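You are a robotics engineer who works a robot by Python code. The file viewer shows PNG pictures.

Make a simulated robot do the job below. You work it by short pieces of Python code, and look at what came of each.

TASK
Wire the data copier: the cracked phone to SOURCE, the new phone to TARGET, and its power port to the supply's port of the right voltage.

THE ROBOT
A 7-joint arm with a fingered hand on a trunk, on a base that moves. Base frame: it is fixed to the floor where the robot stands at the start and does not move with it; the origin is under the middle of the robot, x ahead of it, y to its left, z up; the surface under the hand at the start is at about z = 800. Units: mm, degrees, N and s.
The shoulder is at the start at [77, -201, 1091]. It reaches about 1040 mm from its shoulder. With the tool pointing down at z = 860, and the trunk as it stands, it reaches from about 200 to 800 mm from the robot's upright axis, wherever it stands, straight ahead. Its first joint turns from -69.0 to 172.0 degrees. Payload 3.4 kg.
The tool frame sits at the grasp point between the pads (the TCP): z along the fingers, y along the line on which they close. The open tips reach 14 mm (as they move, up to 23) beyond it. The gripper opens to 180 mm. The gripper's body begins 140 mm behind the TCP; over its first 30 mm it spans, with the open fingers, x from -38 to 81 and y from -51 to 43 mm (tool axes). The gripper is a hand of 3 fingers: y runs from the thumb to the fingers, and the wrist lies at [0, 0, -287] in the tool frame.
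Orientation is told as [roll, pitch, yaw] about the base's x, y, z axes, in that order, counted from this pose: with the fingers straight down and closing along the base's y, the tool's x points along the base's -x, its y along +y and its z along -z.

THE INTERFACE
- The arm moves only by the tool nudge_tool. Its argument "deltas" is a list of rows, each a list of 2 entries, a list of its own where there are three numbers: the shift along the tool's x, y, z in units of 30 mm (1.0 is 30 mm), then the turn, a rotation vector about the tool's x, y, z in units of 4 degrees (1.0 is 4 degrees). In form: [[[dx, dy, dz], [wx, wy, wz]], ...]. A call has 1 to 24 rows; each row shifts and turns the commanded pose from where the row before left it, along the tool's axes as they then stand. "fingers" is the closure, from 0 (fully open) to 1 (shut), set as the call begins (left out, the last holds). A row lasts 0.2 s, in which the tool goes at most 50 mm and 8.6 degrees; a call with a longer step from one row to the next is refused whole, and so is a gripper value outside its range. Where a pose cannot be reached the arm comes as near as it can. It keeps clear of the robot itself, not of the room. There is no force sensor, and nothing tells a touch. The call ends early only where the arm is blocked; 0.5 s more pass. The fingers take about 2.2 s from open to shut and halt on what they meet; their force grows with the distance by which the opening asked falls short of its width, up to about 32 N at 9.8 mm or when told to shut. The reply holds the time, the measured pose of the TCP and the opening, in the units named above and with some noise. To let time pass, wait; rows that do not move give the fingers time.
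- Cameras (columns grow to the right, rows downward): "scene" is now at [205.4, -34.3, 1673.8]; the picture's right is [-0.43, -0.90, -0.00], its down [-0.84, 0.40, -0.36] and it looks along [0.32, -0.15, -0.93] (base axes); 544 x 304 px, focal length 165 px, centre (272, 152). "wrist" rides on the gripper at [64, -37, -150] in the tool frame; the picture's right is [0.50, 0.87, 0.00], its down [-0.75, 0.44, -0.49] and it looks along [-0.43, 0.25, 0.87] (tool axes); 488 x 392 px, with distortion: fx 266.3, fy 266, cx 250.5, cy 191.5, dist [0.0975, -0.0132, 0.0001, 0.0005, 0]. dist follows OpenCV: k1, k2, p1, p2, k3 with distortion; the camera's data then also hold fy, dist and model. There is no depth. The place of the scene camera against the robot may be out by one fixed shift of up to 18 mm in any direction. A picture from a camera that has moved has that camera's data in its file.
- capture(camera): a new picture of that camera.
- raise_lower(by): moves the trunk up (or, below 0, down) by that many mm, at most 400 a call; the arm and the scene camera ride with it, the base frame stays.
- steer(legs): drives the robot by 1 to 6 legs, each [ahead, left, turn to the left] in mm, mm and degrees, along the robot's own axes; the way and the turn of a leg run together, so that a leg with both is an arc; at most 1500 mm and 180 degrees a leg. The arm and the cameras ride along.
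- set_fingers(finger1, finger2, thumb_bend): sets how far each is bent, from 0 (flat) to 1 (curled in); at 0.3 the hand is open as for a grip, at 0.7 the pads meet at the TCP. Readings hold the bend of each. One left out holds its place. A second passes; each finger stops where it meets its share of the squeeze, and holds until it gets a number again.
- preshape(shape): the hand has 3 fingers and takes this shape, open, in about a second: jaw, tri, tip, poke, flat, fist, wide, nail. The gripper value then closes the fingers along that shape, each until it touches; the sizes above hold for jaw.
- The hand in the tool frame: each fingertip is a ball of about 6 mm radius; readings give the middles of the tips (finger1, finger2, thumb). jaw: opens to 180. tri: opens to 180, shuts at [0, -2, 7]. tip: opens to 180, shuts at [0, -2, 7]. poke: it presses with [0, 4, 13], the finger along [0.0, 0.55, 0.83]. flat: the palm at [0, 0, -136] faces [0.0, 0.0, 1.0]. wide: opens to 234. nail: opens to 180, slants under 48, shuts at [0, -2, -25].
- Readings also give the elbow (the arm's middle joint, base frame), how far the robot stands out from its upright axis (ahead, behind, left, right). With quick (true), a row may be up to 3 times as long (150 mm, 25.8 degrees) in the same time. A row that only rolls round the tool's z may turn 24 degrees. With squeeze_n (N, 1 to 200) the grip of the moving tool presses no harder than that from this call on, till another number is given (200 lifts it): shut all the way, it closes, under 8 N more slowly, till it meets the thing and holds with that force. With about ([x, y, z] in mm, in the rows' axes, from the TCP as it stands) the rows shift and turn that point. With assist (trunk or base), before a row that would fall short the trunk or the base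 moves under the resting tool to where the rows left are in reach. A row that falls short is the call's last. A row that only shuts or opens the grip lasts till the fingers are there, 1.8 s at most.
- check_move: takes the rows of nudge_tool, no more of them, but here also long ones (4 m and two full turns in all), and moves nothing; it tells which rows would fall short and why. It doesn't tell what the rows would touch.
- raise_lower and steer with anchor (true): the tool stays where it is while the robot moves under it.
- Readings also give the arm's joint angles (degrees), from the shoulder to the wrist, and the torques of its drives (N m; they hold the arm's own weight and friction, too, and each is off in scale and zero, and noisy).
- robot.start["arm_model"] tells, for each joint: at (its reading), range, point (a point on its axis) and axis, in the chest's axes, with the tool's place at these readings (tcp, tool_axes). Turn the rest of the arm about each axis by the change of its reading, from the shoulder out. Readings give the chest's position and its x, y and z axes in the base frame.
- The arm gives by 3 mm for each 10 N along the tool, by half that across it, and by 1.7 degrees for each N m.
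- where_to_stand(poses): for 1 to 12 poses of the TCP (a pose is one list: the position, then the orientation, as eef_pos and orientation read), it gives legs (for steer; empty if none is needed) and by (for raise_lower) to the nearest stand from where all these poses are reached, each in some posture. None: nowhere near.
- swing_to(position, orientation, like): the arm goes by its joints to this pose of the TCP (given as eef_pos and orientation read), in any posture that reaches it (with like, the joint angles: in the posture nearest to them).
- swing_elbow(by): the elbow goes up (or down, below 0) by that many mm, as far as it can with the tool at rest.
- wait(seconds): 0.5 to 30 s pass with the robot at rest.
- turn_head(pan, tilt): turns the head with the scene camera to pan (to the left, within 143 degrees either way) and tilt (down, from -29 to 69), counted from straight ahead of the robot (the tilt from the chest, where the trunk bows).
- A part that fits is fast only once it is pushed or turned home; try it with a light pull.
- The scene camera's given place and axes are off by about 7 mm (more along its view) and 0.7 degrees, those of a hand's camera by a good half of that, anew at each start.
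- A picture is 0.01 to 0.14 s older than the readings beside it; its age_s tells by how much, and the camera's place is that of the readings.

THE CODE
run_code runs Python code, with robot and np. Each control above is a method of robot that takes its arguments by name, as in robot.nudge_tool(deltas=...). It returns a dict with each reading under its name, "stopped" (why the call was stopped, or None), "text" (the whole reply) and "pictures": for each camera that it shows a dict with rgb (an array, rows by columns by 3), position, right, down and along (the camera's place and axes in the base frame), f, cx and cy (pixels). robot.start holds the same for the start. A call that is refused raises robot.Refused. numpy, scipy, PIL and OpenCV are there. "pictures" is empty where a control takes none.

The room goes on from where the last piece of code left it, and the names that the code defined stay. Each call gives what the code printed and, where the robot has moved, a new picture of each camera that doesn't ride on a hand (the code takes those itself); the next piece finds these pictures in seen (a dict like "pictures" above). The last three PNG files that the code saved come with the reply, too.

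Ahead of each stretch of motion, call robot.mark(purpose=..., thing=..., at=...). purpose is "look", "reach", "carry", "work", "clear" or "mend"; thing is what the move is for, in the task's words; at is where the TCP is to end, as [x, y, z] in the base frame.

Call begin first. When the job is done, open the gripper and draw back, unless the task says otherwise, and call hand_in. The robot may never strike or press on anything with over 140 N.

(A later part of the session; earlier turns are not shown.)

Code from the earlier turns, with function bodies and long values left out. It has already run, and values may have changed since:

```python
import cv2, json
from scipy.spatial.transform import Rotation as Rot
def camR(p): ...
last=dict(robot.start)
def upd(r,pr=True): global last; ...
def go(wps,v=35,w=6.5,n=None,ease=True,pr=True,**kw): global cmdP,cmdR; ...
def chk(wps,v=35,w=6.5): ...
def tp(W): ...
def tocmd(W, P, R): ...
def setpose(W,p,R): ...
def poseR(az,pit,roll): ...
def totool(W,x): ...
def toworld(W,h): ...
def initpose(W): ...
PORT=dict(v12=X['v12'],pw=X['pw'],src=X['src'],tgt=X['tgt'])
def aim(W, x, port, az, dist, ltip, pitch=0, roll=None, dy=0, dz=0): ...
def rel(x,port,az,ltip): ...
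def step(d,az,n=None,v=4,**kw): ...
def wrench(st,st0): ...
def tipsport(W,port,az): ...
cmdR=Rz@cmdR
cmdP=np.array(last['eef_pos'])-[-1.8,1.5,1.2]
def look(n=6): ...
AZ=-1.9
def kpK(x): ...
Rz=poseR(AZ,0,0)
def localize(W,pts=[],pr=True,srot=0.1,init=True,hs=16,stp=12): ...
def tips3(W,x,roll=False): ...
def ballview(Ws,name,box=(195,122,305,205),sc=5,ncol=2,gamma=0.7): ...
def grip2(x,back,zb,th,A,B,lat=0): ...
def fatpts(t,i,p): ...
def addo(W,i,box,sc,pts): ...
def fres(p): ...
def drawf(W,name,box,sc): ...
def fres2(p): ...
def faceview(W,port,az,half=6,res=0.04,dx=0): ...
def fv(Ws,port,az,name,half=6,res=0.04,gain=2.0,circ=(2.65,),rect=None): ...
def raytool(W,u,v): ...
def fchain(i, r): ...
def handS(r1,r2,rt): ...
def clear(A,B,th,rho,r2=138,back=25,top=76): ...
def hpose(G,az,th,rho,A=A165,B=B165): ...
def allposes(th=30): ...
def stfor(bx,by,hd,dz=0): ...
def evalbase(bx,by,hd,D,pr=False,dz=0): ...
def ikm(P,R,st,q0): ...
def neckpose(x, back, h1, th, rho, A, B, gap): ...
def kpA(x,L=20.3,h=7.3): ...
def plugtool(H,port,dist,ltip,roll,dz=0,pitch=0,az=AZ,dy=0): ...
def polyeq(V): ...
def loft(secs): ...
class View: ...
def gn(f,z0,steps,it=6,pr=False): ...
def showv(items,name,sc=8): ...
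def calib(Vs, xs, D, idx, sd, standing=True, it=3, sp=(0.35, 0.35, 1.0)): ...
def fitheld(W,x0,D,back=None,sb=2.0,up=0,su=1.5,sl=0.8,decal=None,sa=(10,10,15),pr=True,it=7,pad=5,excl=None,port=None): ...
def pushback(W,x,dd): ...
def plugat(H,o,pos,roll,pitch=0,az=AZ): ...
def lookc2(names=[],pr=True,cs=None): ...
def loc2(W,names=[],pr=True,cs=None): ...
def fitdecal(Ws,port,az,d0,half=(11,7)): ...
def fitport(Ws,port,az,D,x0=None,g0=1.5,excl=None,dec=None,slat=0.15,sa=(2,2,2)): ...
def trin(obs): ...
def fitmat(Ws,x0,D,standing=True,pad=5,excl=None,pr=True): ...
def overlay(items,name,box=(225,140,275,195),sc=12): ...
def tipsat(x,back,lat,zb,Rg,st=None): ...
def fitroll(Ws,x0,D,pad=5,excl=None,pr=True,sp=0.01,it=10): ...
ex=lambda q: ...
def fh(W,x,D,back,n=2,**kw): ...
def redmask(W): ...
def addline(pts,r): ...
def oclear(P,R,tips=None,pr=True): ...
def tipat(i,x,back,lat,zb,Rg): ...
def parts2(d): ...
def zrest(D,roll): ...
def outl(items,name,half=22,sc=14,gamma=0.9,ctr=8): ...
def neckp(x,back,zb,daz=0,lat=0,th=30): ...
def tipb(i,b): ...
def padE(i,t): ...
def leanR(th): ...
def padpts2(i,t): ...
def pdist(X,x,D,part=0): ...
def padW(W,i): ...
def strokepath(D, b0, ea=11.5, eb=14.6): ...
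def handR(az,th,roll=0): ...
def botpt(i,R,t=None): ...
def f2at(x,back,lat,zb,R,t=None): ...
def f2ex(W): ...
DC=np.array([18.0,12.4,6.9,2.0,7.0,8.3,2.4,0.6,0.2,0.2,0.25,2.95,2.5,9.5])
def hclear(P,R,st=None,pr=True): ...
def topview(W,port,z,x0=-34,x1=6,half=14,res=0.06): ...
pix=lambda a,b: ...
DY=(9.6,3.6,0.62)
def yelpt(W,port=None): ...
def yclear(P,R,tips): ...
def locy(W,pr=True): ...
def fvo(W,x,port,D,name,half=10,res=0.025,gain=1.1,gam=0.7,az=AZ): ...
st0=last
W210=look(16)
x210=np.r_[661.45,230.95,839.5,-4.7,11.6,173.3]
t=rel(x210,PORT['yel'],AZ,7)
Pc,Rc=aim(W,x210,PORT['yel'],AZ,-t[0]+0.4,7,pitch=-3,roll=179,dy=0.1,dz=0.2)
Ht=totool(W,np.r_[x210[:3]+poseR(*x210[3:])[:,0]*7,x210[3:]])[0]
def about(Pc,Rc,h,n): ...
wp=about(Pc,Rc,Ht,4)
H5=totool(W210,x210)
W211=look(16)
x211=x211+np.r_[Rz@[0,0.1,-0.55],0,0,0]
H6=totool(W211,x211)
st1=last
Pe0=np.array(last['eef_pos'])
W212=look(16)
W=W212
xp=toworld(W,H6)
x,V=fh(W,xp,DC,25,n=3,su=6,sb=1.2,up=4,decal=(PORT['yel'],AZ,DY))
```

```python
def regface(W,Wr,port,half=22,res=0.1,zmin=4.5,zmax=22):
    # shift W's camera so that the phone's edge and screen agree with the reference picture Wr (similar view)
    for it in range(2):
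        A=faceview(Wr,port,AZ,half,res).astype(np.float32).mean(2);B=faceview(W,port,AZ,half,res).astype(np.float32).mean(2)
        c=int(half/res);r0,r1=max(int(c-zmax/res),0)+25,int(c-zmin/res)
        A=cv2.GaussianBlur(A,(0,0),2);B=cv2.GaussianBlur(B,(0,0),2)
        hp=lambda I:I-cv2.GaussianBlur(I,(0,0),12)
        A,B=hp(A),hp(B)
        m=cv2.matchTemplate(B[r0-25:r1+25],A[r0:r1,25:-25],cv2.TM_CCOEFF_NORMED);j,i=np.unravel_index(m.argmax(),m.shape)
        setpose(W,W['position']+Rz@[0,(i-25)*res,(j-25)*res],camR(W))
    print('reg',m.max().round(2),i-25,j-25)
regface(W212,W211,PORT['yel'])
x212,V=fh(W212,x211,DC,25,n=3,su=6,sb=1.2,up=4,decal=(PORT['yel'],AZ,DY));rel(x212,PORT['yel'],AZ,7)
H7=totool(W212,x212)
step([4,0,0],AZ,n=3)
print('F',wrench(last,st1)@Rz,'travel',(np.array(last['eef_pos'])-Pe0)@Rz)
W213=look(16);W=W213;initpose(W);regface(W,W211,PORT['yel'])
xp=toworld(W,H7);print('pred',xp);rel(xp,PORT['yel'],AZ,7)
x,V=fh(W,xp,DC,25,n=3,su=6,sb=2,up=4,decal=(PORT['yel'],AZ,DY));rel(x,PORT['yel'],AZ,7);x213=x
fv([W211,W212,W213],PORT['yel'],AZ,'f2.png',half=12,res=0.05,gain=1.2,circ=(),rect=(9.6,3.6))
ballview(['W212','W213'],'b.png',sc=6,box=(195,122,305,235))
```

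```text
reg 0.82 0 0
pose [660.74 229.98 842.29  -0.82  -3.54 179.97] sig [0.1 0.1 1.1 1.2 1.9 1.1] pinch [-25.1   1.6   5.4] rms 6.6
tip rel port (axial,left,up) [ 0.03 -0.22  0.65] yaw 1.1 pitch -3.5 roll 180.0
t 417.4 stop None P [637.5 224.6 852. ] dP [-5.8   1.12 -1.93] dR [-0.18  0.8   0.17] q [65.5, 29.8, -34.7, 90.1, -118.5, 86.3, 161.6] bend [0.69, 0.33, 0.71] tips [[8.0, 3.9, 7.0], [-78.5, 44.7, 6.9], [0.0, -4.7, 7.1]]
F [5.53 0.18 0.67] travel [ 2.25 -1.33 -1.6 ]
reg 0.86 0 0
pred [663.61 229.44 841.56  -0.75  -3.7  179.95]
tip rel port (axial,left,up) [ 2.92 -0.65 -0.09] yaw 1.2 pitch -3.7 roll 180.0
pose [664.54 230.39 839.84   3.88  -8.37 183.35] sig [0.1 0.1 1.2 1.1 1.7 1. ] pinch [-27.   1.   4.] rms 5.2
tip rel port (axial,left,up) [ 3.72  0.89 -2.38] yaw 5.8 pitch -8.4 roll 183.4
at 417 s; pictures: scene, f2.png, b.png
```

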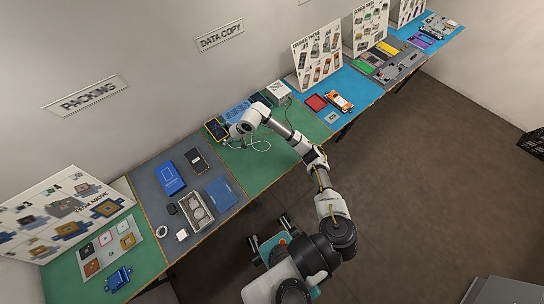

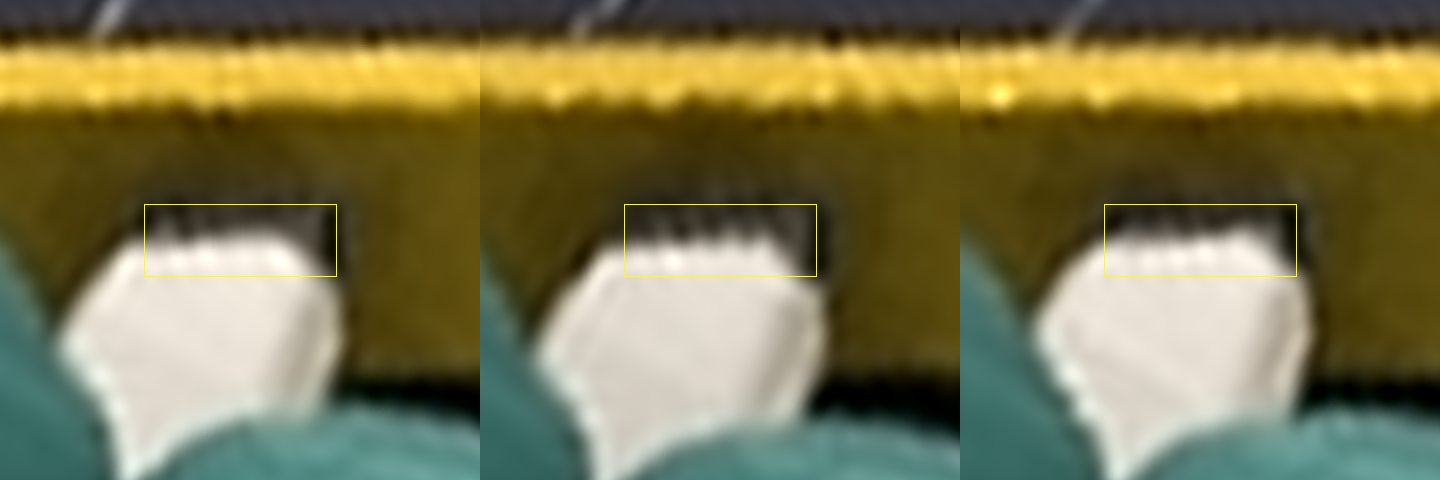

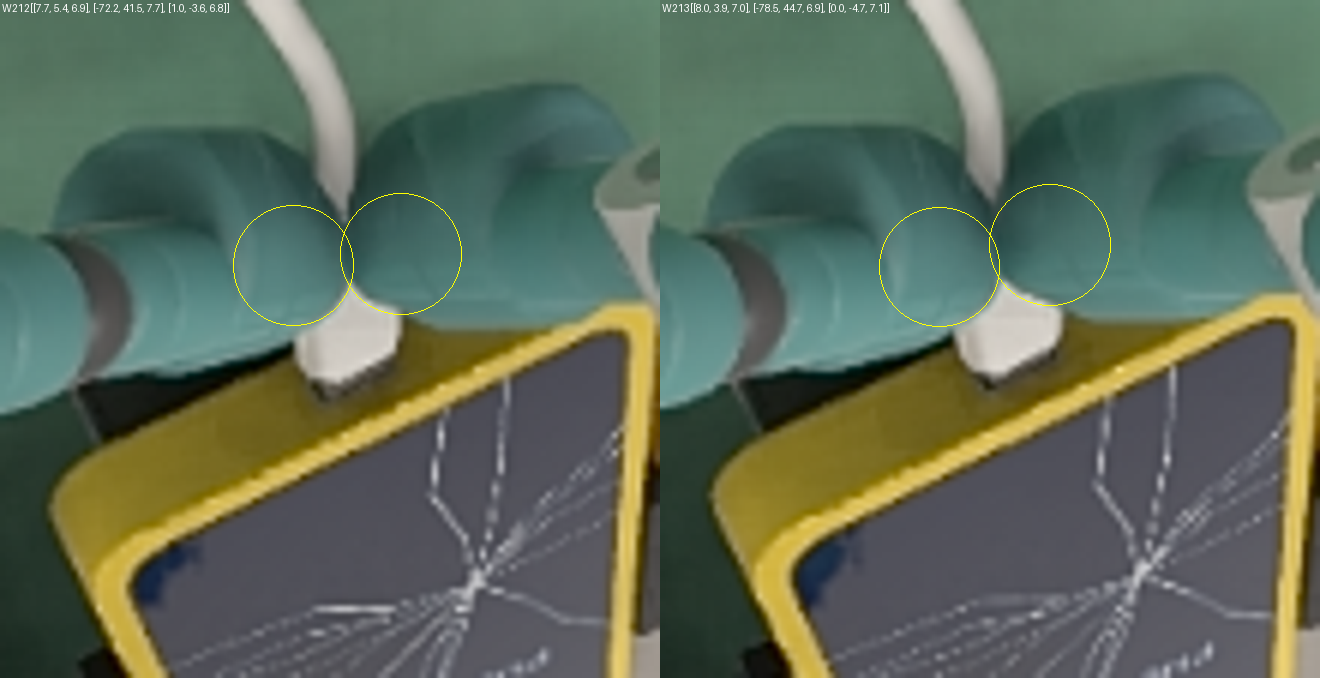

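```python
step([4.5,0,0],AZ,n=3)
print('F',wrench(last,st1)@Rz,'travel',(np.array(last['eef_pos'])-Pe0)@Rz)
W214=look(16);W=W214;initpose(W);regface(W,W211,PORT['yel'])
print((tp(W)[0]-tp(W211)[0])@Rz)
fv([W212,W213,W214],PORT['yel'],AZ,'f2.png',half=12,res=0.05,gain=1.2,circ=(),rect=(9.6,3.6))
ballview(['W213','W214'],'b.png',sc=6,box=(195,122,305,235))
```

```text
t 418.4 stop None P [643.4 225.3 852.7] dP [-4.39  1.97 -1.23] dR [-0.33  0.66  0.27] q [65.9, 29.4, -34.9, 88.9, -118.6, 86.2, 161.1] bend [0.69, 0.28, 0.7] tips [[7.0, 3.1, 6.6], [-87.9, 50.4, 4.4], [-1.0, -7.1, 6.7]]
F [ 8.19  1.87 -1.03] travel [ 8.12 -0.43 -0.9 ]
reg 0.87 0 0
[ 6.85 -0.03 -0.43]
at 418 s; pictures: scene, f2.png, b.png
```

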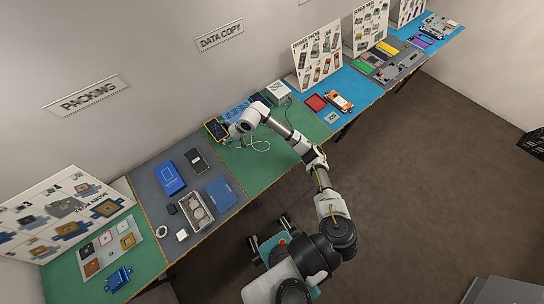

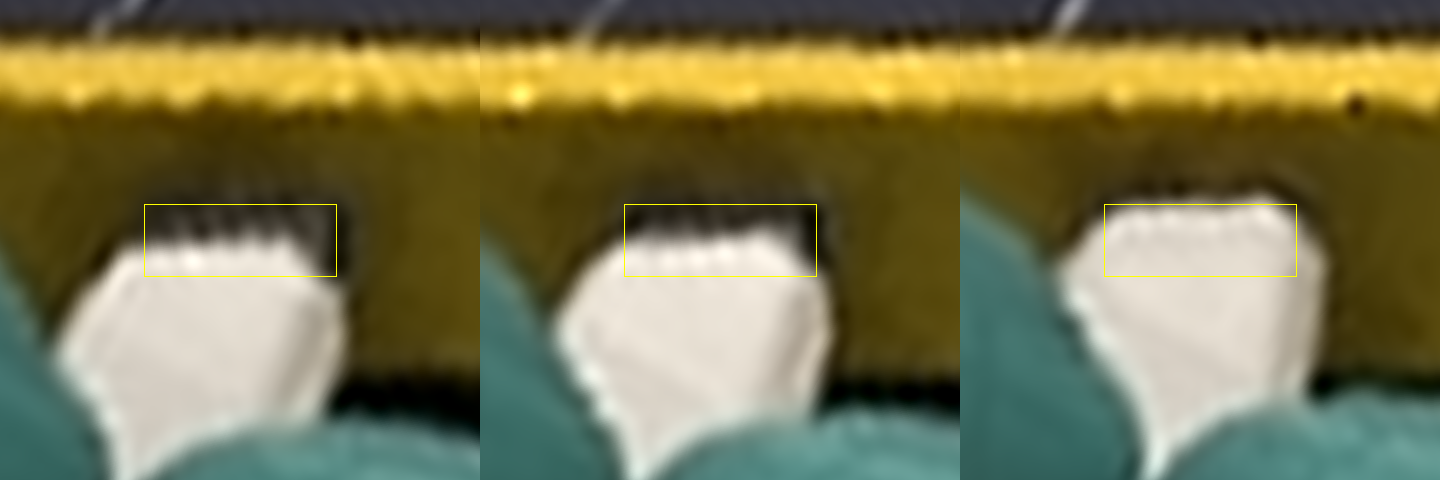

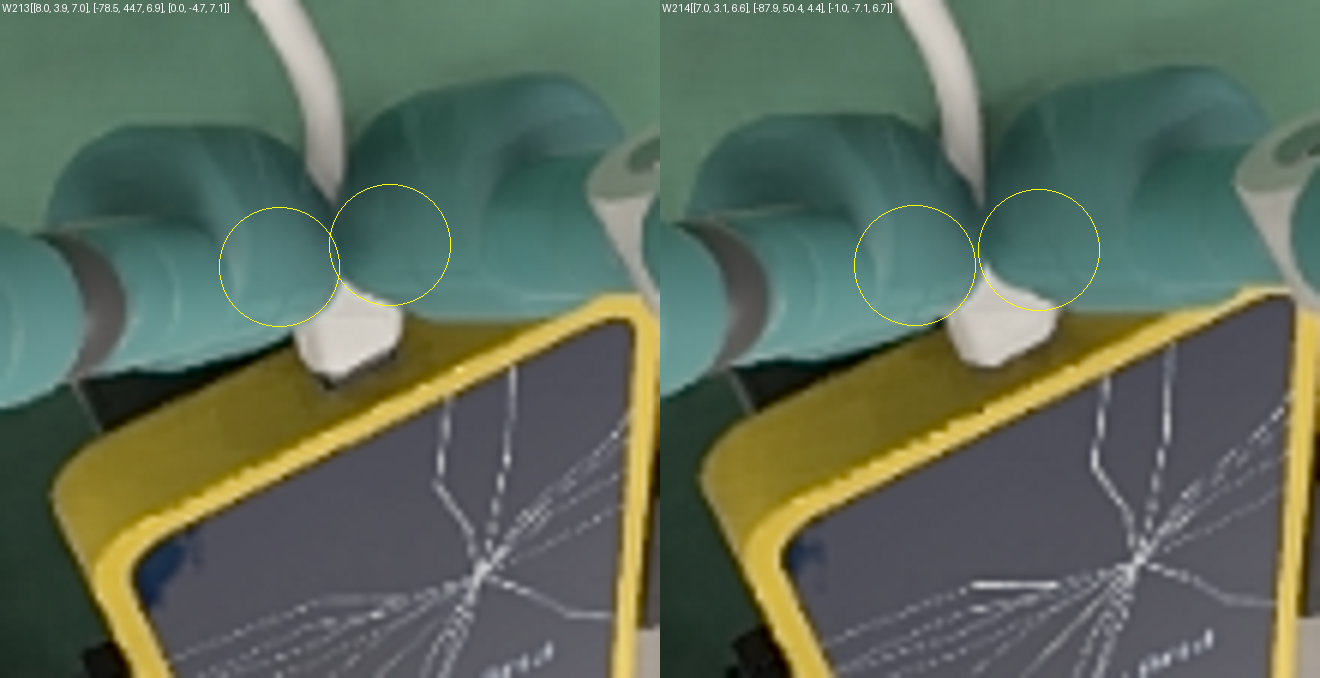

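```python
step([4.5,0,-0.5],AZ,n=3)
print('F',wrench(last,st1)@Rz,'travel',(np.array(last['eef_pos'])-Pe0)@Rz)
W215=look(16);W=W215;initpose(W);regface(W,W211,PORT['yel'])
print((tp(W)[0]-tp(W211)[0])@Rz)
fv([W213,W214,W215],PORT['yel'],AZ,'f2.png',half=12,res=0.05,gain=1.2,circ=(),rect=(9.6,3.6))
ballview(['W214','W215'],'b.png',sc=6,box=(195,122,305,235))
tipsport(W,PORT['yel'],AZ)
```

```text
t 419.6 stop None P [647.7 224.4 853. ] dP [-4.59  1.22 -0.43] dR [-0.26  0.59  0.28] q [66.3, 29.0, -34.9, 87.8, -118.7, 86.0, 160.5] bend [0.68, 0.24, 0.7] tips [[13.6, 1.3, 6.7], [-90.9, 53.1, 2.7], [-0.7, -7.6, 7.9]]
F [ 6.36  1.38 -0.89] travel [12.45 -1.19 -0.6 ]
reg 0.9 0 0
[11.68 -0.26 -1.31]
tips rel port [array([-26.4 ,   4.63,   6.88]), array([-20.56, -10.4 ,   1.87])]
at 420 s; pictures: scene, f2.png, b.png
```

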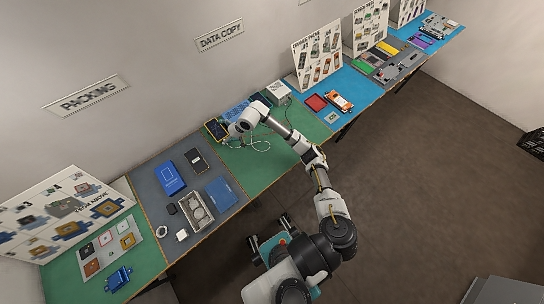

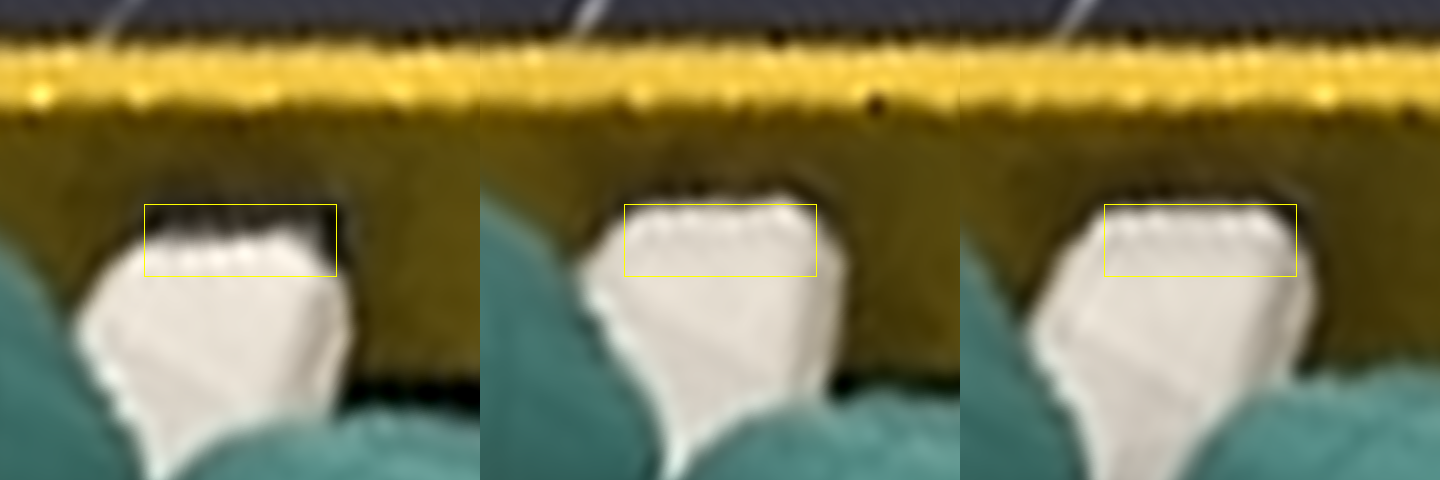

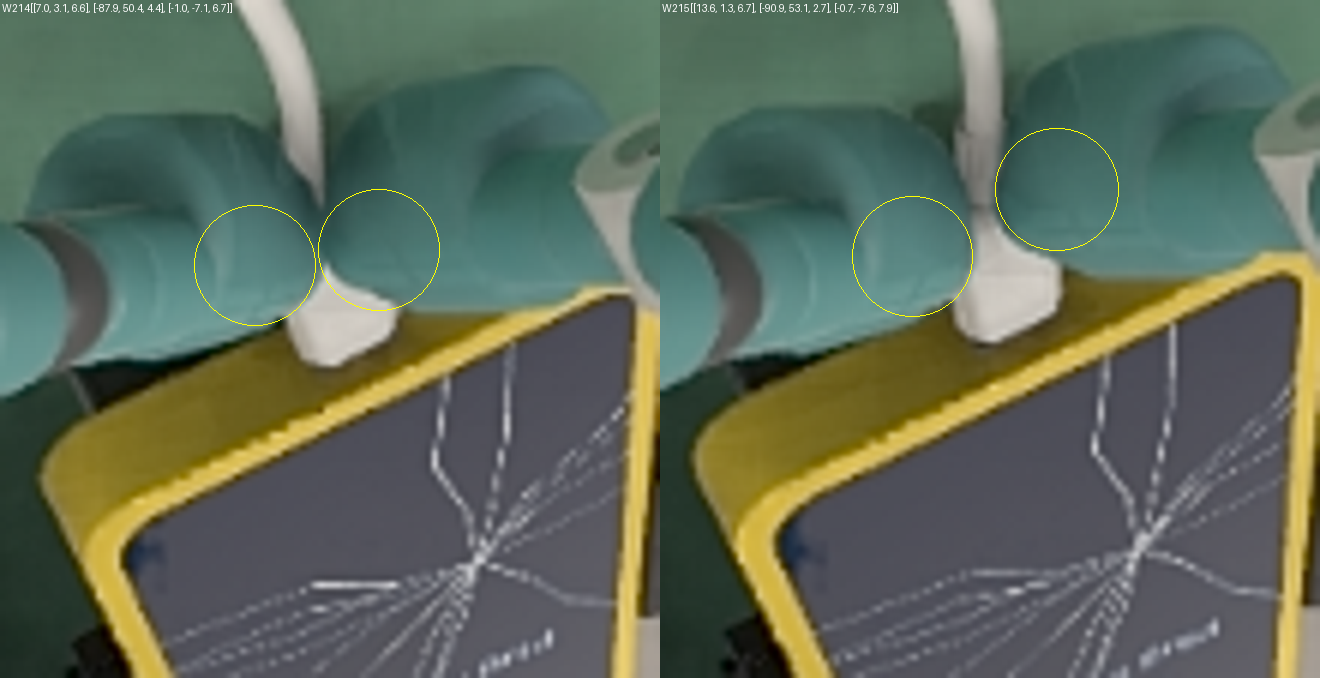

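```python
robot.mark(purpose='mend',thing='white USB-C plug: square the grip to push it home',at=[float(v) for v in cmdP+Rz@[-9,0,0]])
step([-4,0,0],AZ,n=2)
r=robot.set_fingers(finger1=0.655,thumb_bend=0.655,finger2=0.3);upd(r)
W216=look(16);W=W216;initpose(W);regface(W,W211,PORT['yel'])
fv([W214,W215,W216],PORT['yel'],AZ,'f2.png',half=12,res=0.05,gain=1.2,circ=(),rect=(9.6,3.6))
ballview(['W215','W216'],'b.png',sc=6,box=(195,122,305,235))
tipsport(W,PORT['yel'],AZ)
```

```text
t 420.3 stop None P [646.1 223.1 851.9] dP [-2.19 -0.21 -1.53] dR [-0.33  0.66  0.27] q [66.0, 29.3, -34.9, 88.5, -118.8, 85.8, 160.8] bend [0.68, 0.22, 0.7] tips [[12.0, 2.7, 6.8], [-93.4, 53.5, 1.9], [-0.4, -6.8, 6.8]]
t 421.5 stop None P [648.  225.4 852. ] dP [-0.29  2.09 -1.43] dR [-0.33  0.52  0.08] q [65.8, 29.3, -34.8, 88.7, -118.9, 85.6, 160.9] bend [0.65, 0.3, 0.64] tips [[15.5, 7.2, 7.3], [-84.6, 48.3, 7.4], [-0.3, -18.0, 6.8]]
reg 0.92 0 0
tips rel port [array([-23.47,  10.69,   8.08]), array([-26.19, -16.02,  -4.72])]
at 422 s; pictures: scene, f2.png, b.png
```

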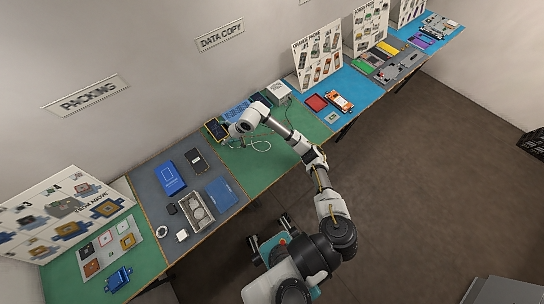

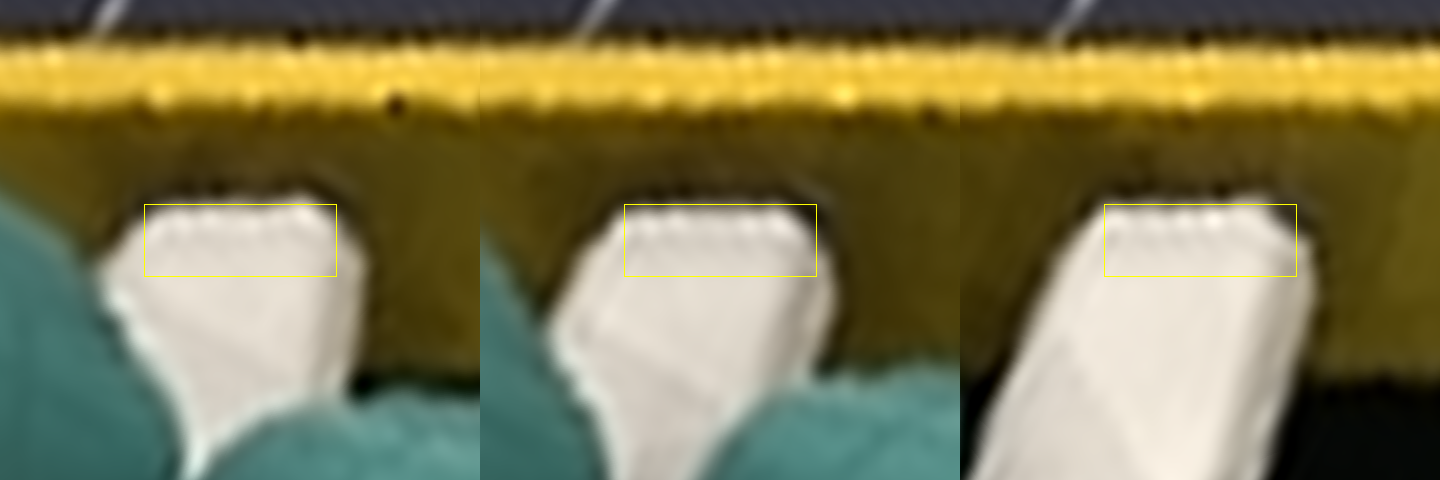

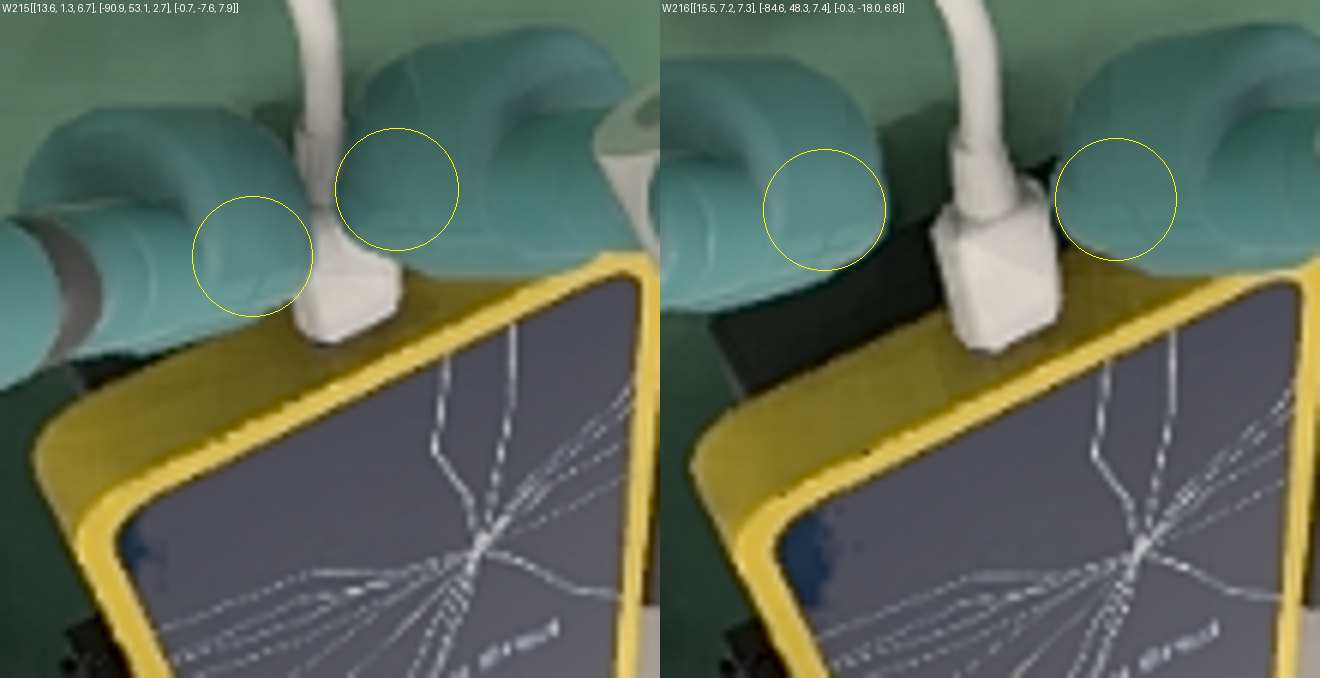

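```python
nofing=lambda q:np.zeros(len(q),bool)
x216,Vs=fitport([W216],PORT['yel']+[0,0,0.2],AZ,DC,g0=2,sa=(5,5,5),slat=0.25,dec=(PORT['yel']+[0,0,0.2],AZ,DY))
showv([(Vs[0],x216,DC)],'v.png',sc=10)
Rg=handR(AZ,28);mt=(tipb(0,0.69)+tipb(2,0.69))/2;print(mt)
G=x216[:3]+poseR(*x216[3:])@[-26,0,0];print((G-PORT['yel'])@Rz)
Pg=G-Rg@mt;Pc,Rc=tocmd(W216,Pg,Rg);print(Pc-cmdP,np.degrees(Rot.from_matrix(Rc@cmdR.T).as_rotvec()))
hclear(Pg+Rz@[6,0,0],Rg);print(yclear(Pg+Rz@[6,0,0],Rg,last['fingertips']))
wp=about(Pc,Rc,mt,5);chk(wp+[(Pc+Rz@[14,0,0],Rc)],v=8,w=5)
```

```text
body front rel port [-2.8  -0.17  0.18] angles [ -0.07   2.12 182.33] sig [0.14 0.05 0.08 0.18 0.31 0.66]
[ 3.68 -2.13  6.6 ]
[-28.78  -0.14  -0.58]
[-8.21  7.39 -3.88] [-27.53  -1.77   6.28]
{'mat': (29.0, 27), 'cop': (47.5, 28), 'yel': (19.8, 0), 'teal': (246.1, 33), 'sup': (347.9, 33)}
(np.float64(19.6), 0)
every row is in reach
fingertips at the last pose, as now bent (base frame): [[648.0, 247.0, 836.0], [741.0, 229.0, 887.0], [648.0, 217.0, 837.0]]
at 422 s; pictures: scene, v.png
```

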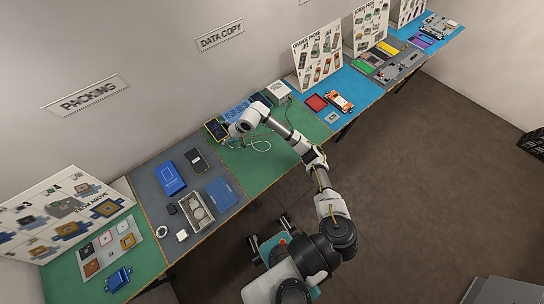

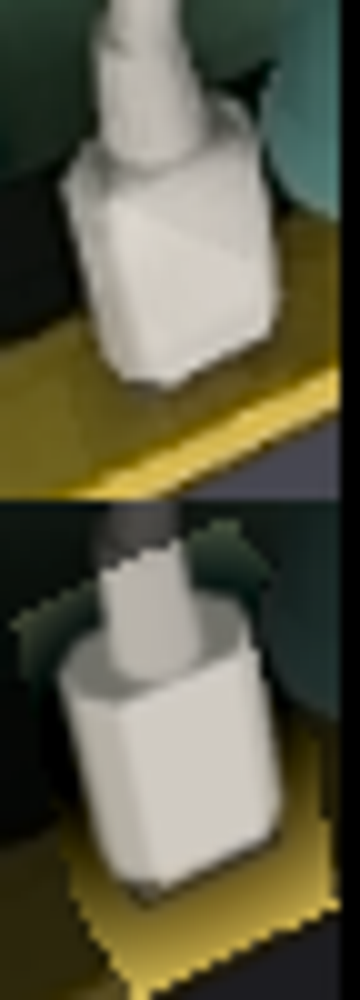

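```python
G=x216[:3]+poseR(*x216[3:])@[-25,0,0]+[0,0,0.3]
Pg=G-Rg@mt;Pc,Rc=tocmd(W216,Pg,Rg)
mo=(np.array(last['fingertips'][0])+last['fingertips'][2])/2
wp=about(Pc,Rc,mo,5)
robot.mark(purpose='mend',thing='white USB-C plug: square the grip to push it home',at=[float(v) for v in Pc])
go(wp,v=8,w=5.5,squeeze_n=16)
W217=look(16);W=W217;initpose(W);localize(W,init=False)
tipsport(W,PORT['yel'],AZ)
x217,Vs=fitport([W],PORT['yel'],AZ,DC,g0=2.5,sa=(5,5,5),slat=1.0);tips3(W,x217)
fv([W216,W217],PORT['yel'],AZ,'f2.png',half=14,res=0.05,gain=1.2,circ=(),rect=(9.6,3.6))
ballview(['W216','W217'],'b.png',sc=6,box=(195,122,305,235))
```

```text
t 423.7 stop None P [640.2 232.5 847.4] dP [-0.88  1.83 -2.49] dR [-0.36  0.38 -0.21] q [76.3, 24.9, -49.3, 92.7, -133.6, 97.9, 159.0] bend [0.65, 0.3, 0.64] tips [[16.1, 7.8, 6.9], [-84.6, 48.3, 7.4], [-0.3, -18.0, 6.8]]
loc: nothing
tips rel port [array([-32.36,  14.49,  -3.51]), array([-31.29, -16.06,  -2.8 ])]
body front rel port [-2.5   0.3  -0.13] angles [  0.03   0.37 178.75] sig [0.07 0.03 0.05 0.1  0.18 0.32]
f1,f2,thumb in plug frame [[-29.9, 14.2, -3.2], [65.6, -1.2, 46.1], [-28.8, -16.3, -2.5]] over mat [36.7 86.6 37.4]
at 424 s; pictures: scene, f2.png, b.png
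```

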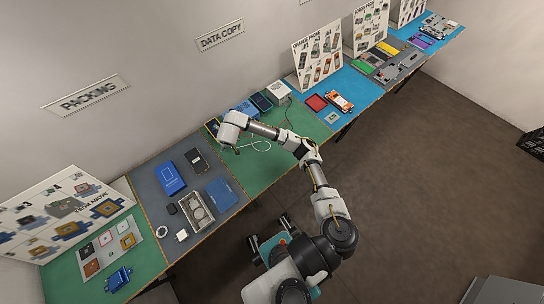

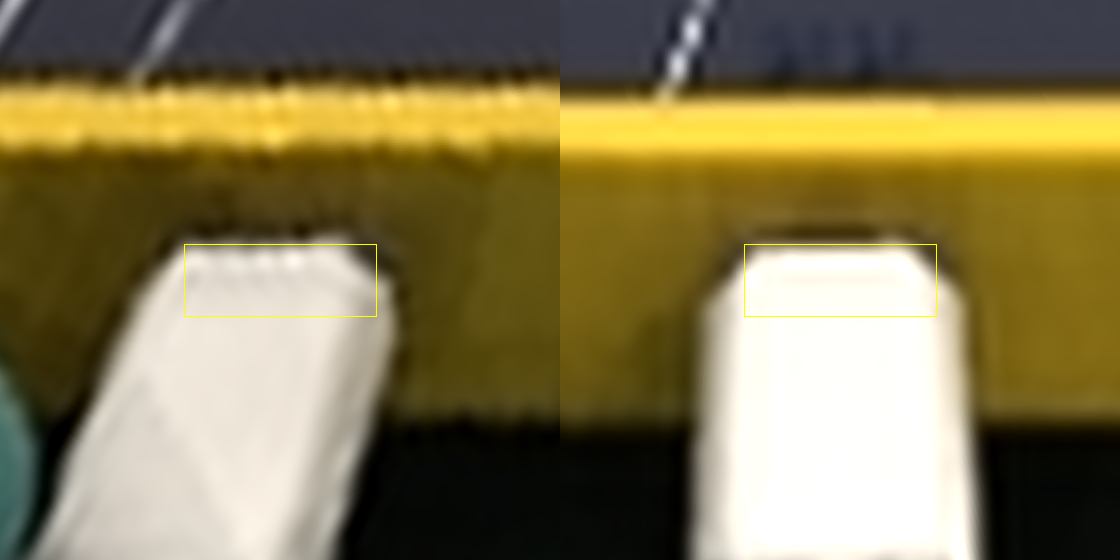

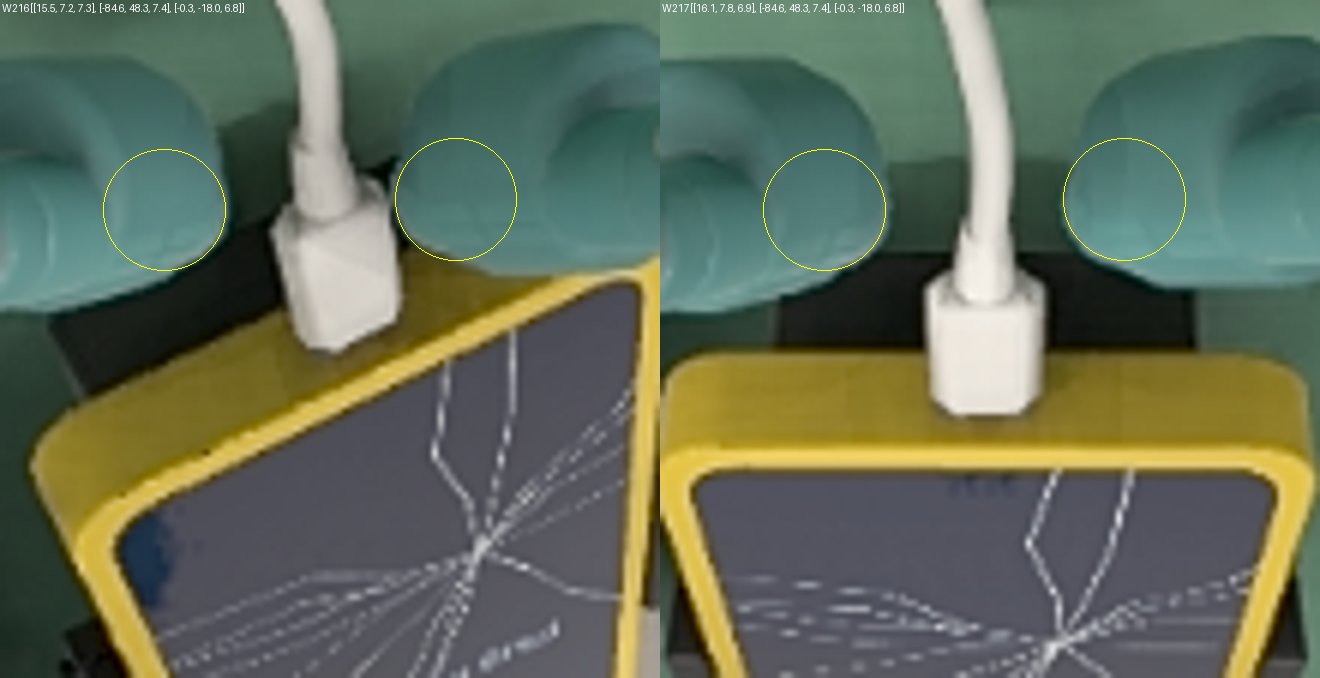

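```python
step([0.3,1.0,0.3],AZ,n=1)
st1=last
r=robot.set_fingers(finger1=0.76,thumb_bend=0.76);upd(r)
W218=look(16);W=W218;initpose(W);regface(W,W217,PORT['yel'])
tipsport(W,PORT['yel'],AZ);print('F',wrench(last,st1)@Rz)
fv([W217,W218],PORT['yel'],AZ,'f2.png',half=14,res=0.05,gain=1.0,circ=(),rect=(9.6,3.6))
ballview(['W217','W218'],'b.png',sc=6,box=(195,122,305,235))
```

```text
t 424.3 stop None P [640.8 234.  848.2] dP [-0.62  2.34 -1.99] dR [-0.3   0.46 -0.2 ] q [76.4, 24.6, -49.3, 92.6, -133.6, 97.9, 159.1] bend [0.65, 0.3, 0.64] tips [[16.1, 7.8, 6.9], [-84.6, 48.3, 7.4], [-0.3, -18.0, 6.8]]
t 425.3 stop None P [640.3 232.2 848.9] dP [-1.12  0.54 -1.29] dR [-0.26  0.68 -0.24] q [76.3, 24.7, -49.3, 92.6, -133.6, 98.0, 159.1] bend [0.71, 0.3, 0.68] tips [[3.4, 5.7, 3.3], [-84.6, 48.3, 7.4], [0.4, -7.4, 5.7]]
reg 0.91 0 0
tips rel port [array([-27.46,   6.99,   4.88]), array([-29.87,  -5.84,   0.91])]
F [2.07 1.08 0.06]
at 425 s; pictures: scene, f2.png, b.png
```

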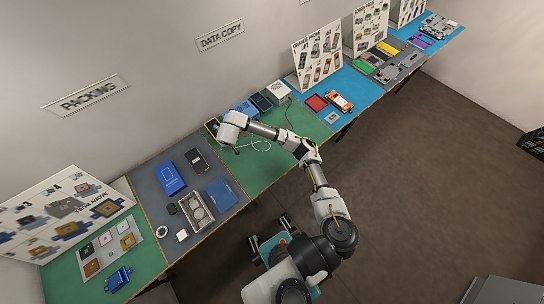

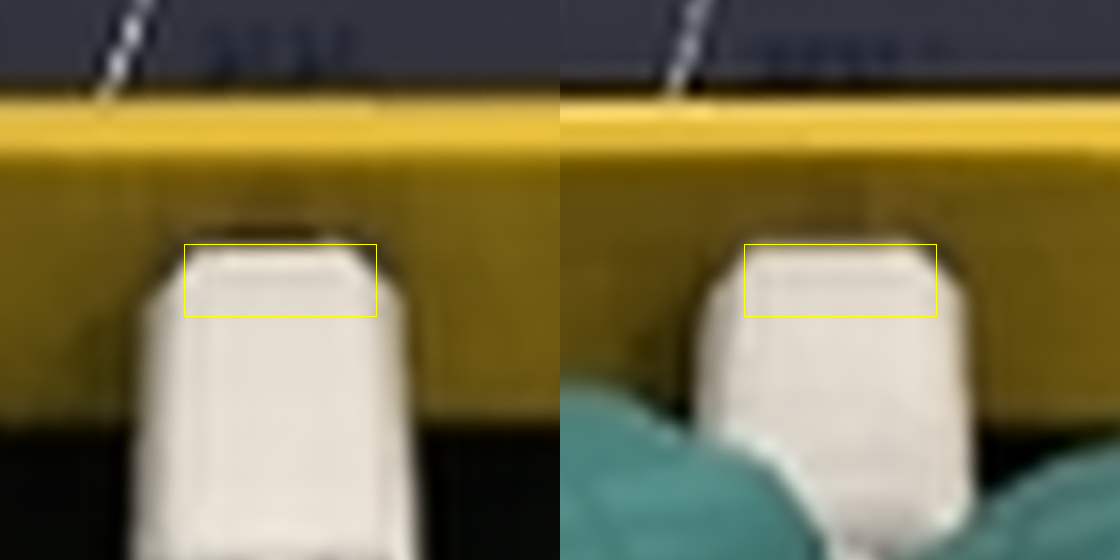

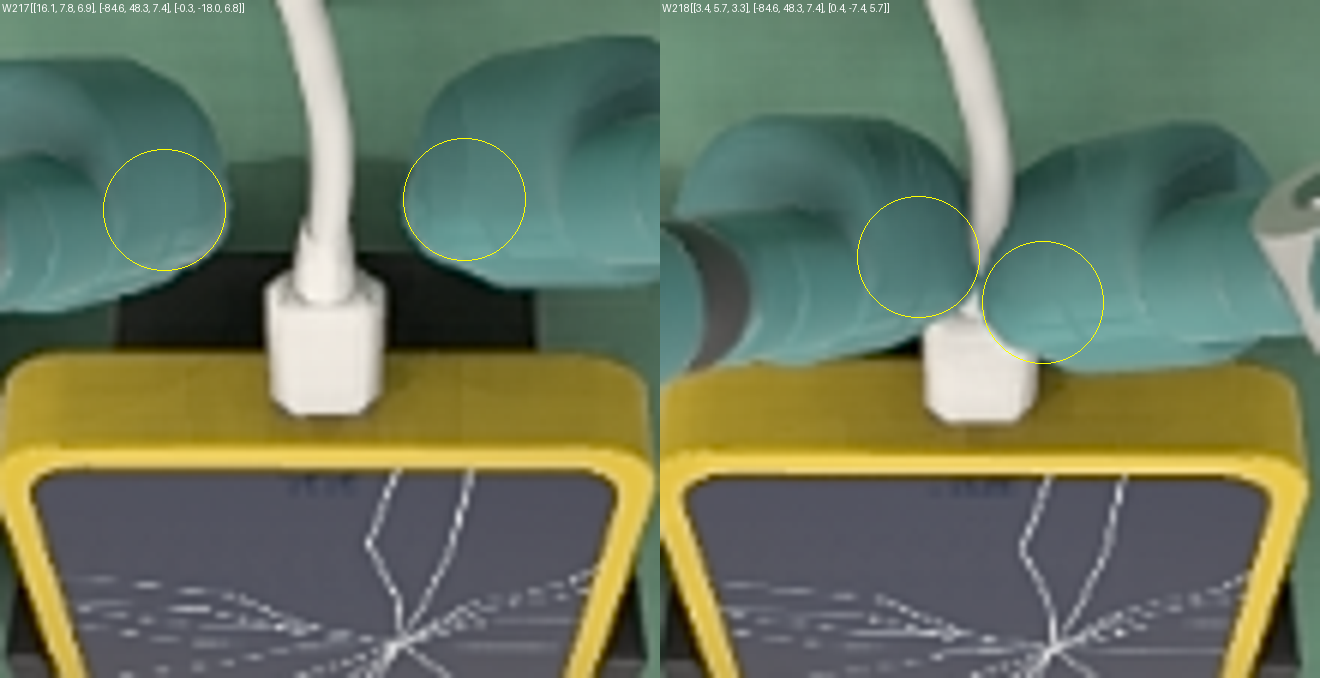

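```python
robot.mark(purpose='work',thing="white USB-C plug home in the cracked phone's port",at=[float(v) for v in cmdP+Rz@[11,0,-2.5]])
Pe0=np.array(last['eef_pos'])
step([7,0,-2.5],AZ,n=4)
print('F',wrench(last,st1)@Rz,'travel',(np.array(last['eef_pos'])-Pe0)@Rz)
W219=look(16);W=W219;initpose(W);regface(W,W217,PORT['yel'])
tipsport(W,PORT['yel'],AZ)
fv([W217,W218,W219],PORT['yel'],AZ,'f2.png',half=12,res=0.05,gain=1.0,circ=(),rect=(9.6,3.6))
ballview(['W218','W219'],'b.png',sc=6,box=(195,122,305,235))
```

```text
t 426.5 stop None P [641.9 234.5 846.3] dP [-6.51  3.07 -1.39] dR [-0.05  0.65 -0.06] q [76.4, 24.4, -49.4, 91.6, -133.7, 97.4, 158.5] bend [0.7, 0.3, 0.68] tips [[6.0, 1.8, 4.1], [-84.6, 48.3, 7.4], [-0.5, -9.4, 6.3]]
F [11.74  0.81 -1.86] travel [ 1.52  2.35 -2.6 ]
reg 0.93 0 0
tips rel port [array([-27.18,   5.78,   0.9 ]), array([-26.11,  -7.17,  -1.05])]
at 427 s; pictures: scene, f2.png, b.png
```

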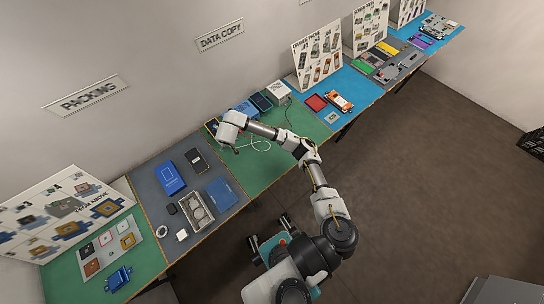

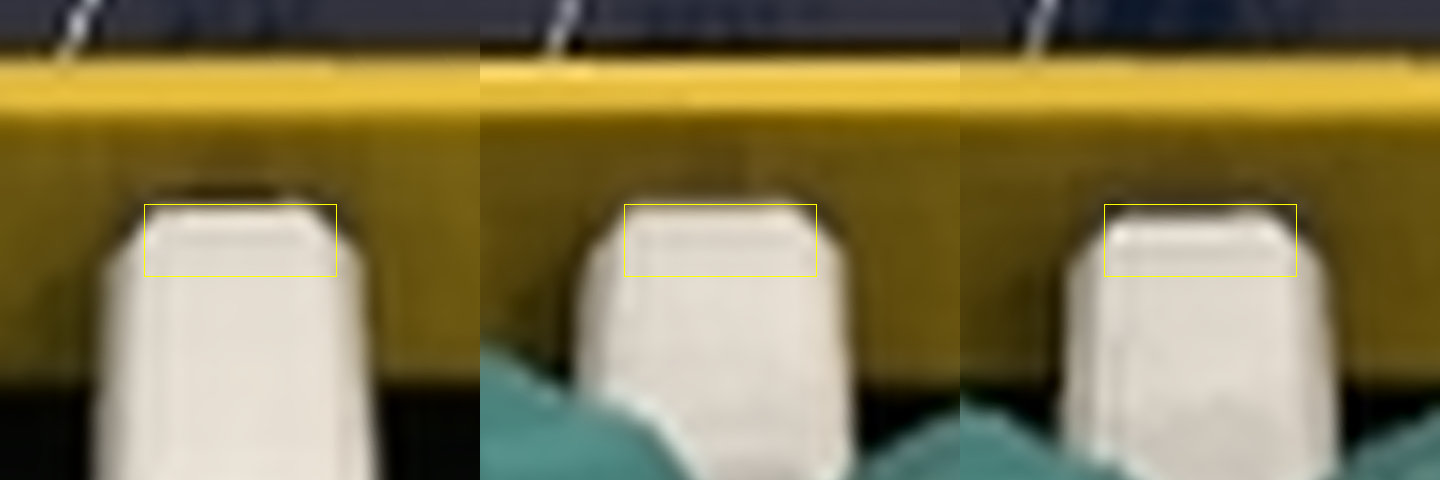

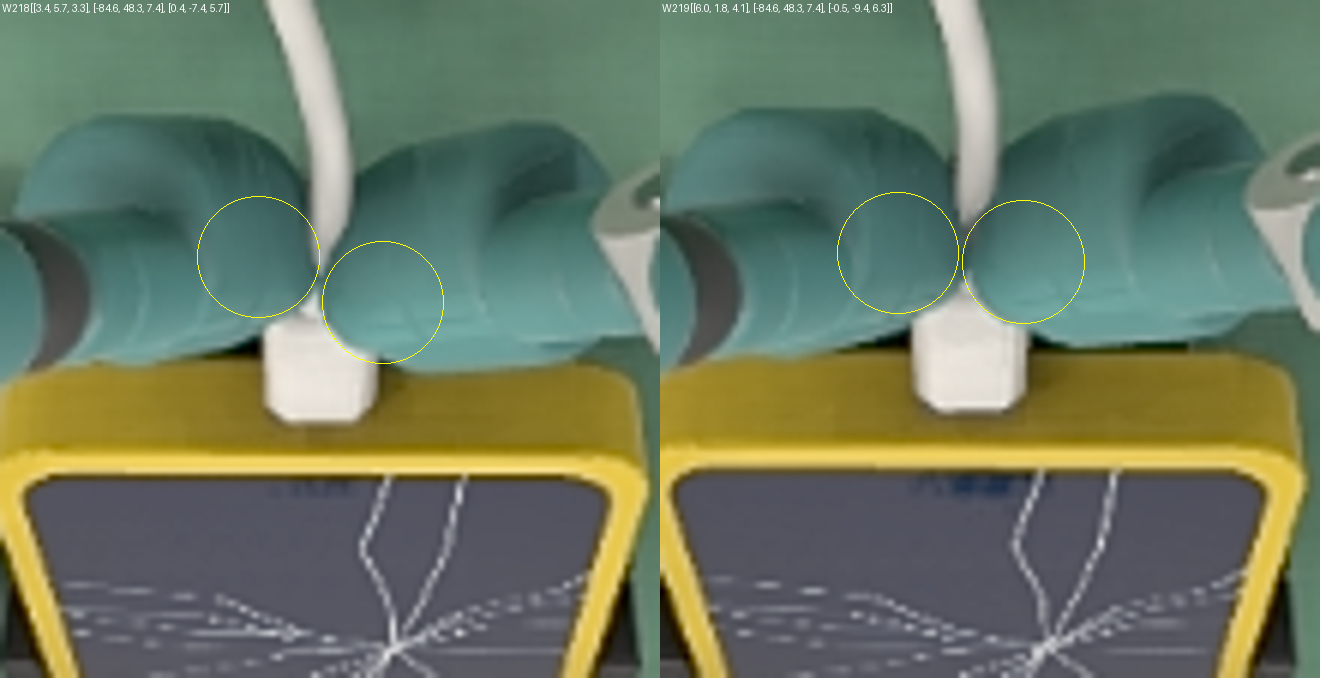

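```python
step([5.5,0,0.8],AZ,n=3)
print('F',wrench(last,st1)@Rz,'travel',(np.array(last['eef_pos'])-Pe0)@Rz)
W220=look(16);W=W220;initpose(W);regface(W,W217,PORT['yel'])
tipsport(W,PORT['yel'],AZ)
fv([W217,W219,W220],PORT['yel'],AZ,'f2.png',half=12,res=0.05,gain=1.0,circ=(),rect=(9.6,3.6))
ballview(['W219','W220'],'b.png',sc=6,box=(195,122,305,235))
```

```text
t 427.4 stop None P [644.4 234.4 846.8] dP [-9.51  3.16 -1.69] dR [-0.15  0.84 -0.04] q [76.6, 24.0, -49.4, 90.7, -133.7, 97.3, 158.2] bend [0.7, 0.3, 0.67] tips [[7.4, 1.1, 2.9], [-84.6, 48.3, 7.4], [0.2, -10.5, 6.4]]
F [20.57  0.81 -0.88] travel [ 4.02  2.33 -2.1 ]
reg 0.92 0 0
tips rel port [array([-26.99,   6.4 ,   1.34]), array([-24.97,  -7.23,  -1.61])]
at 427 s; pictures: scene, f2.png, b.png
```

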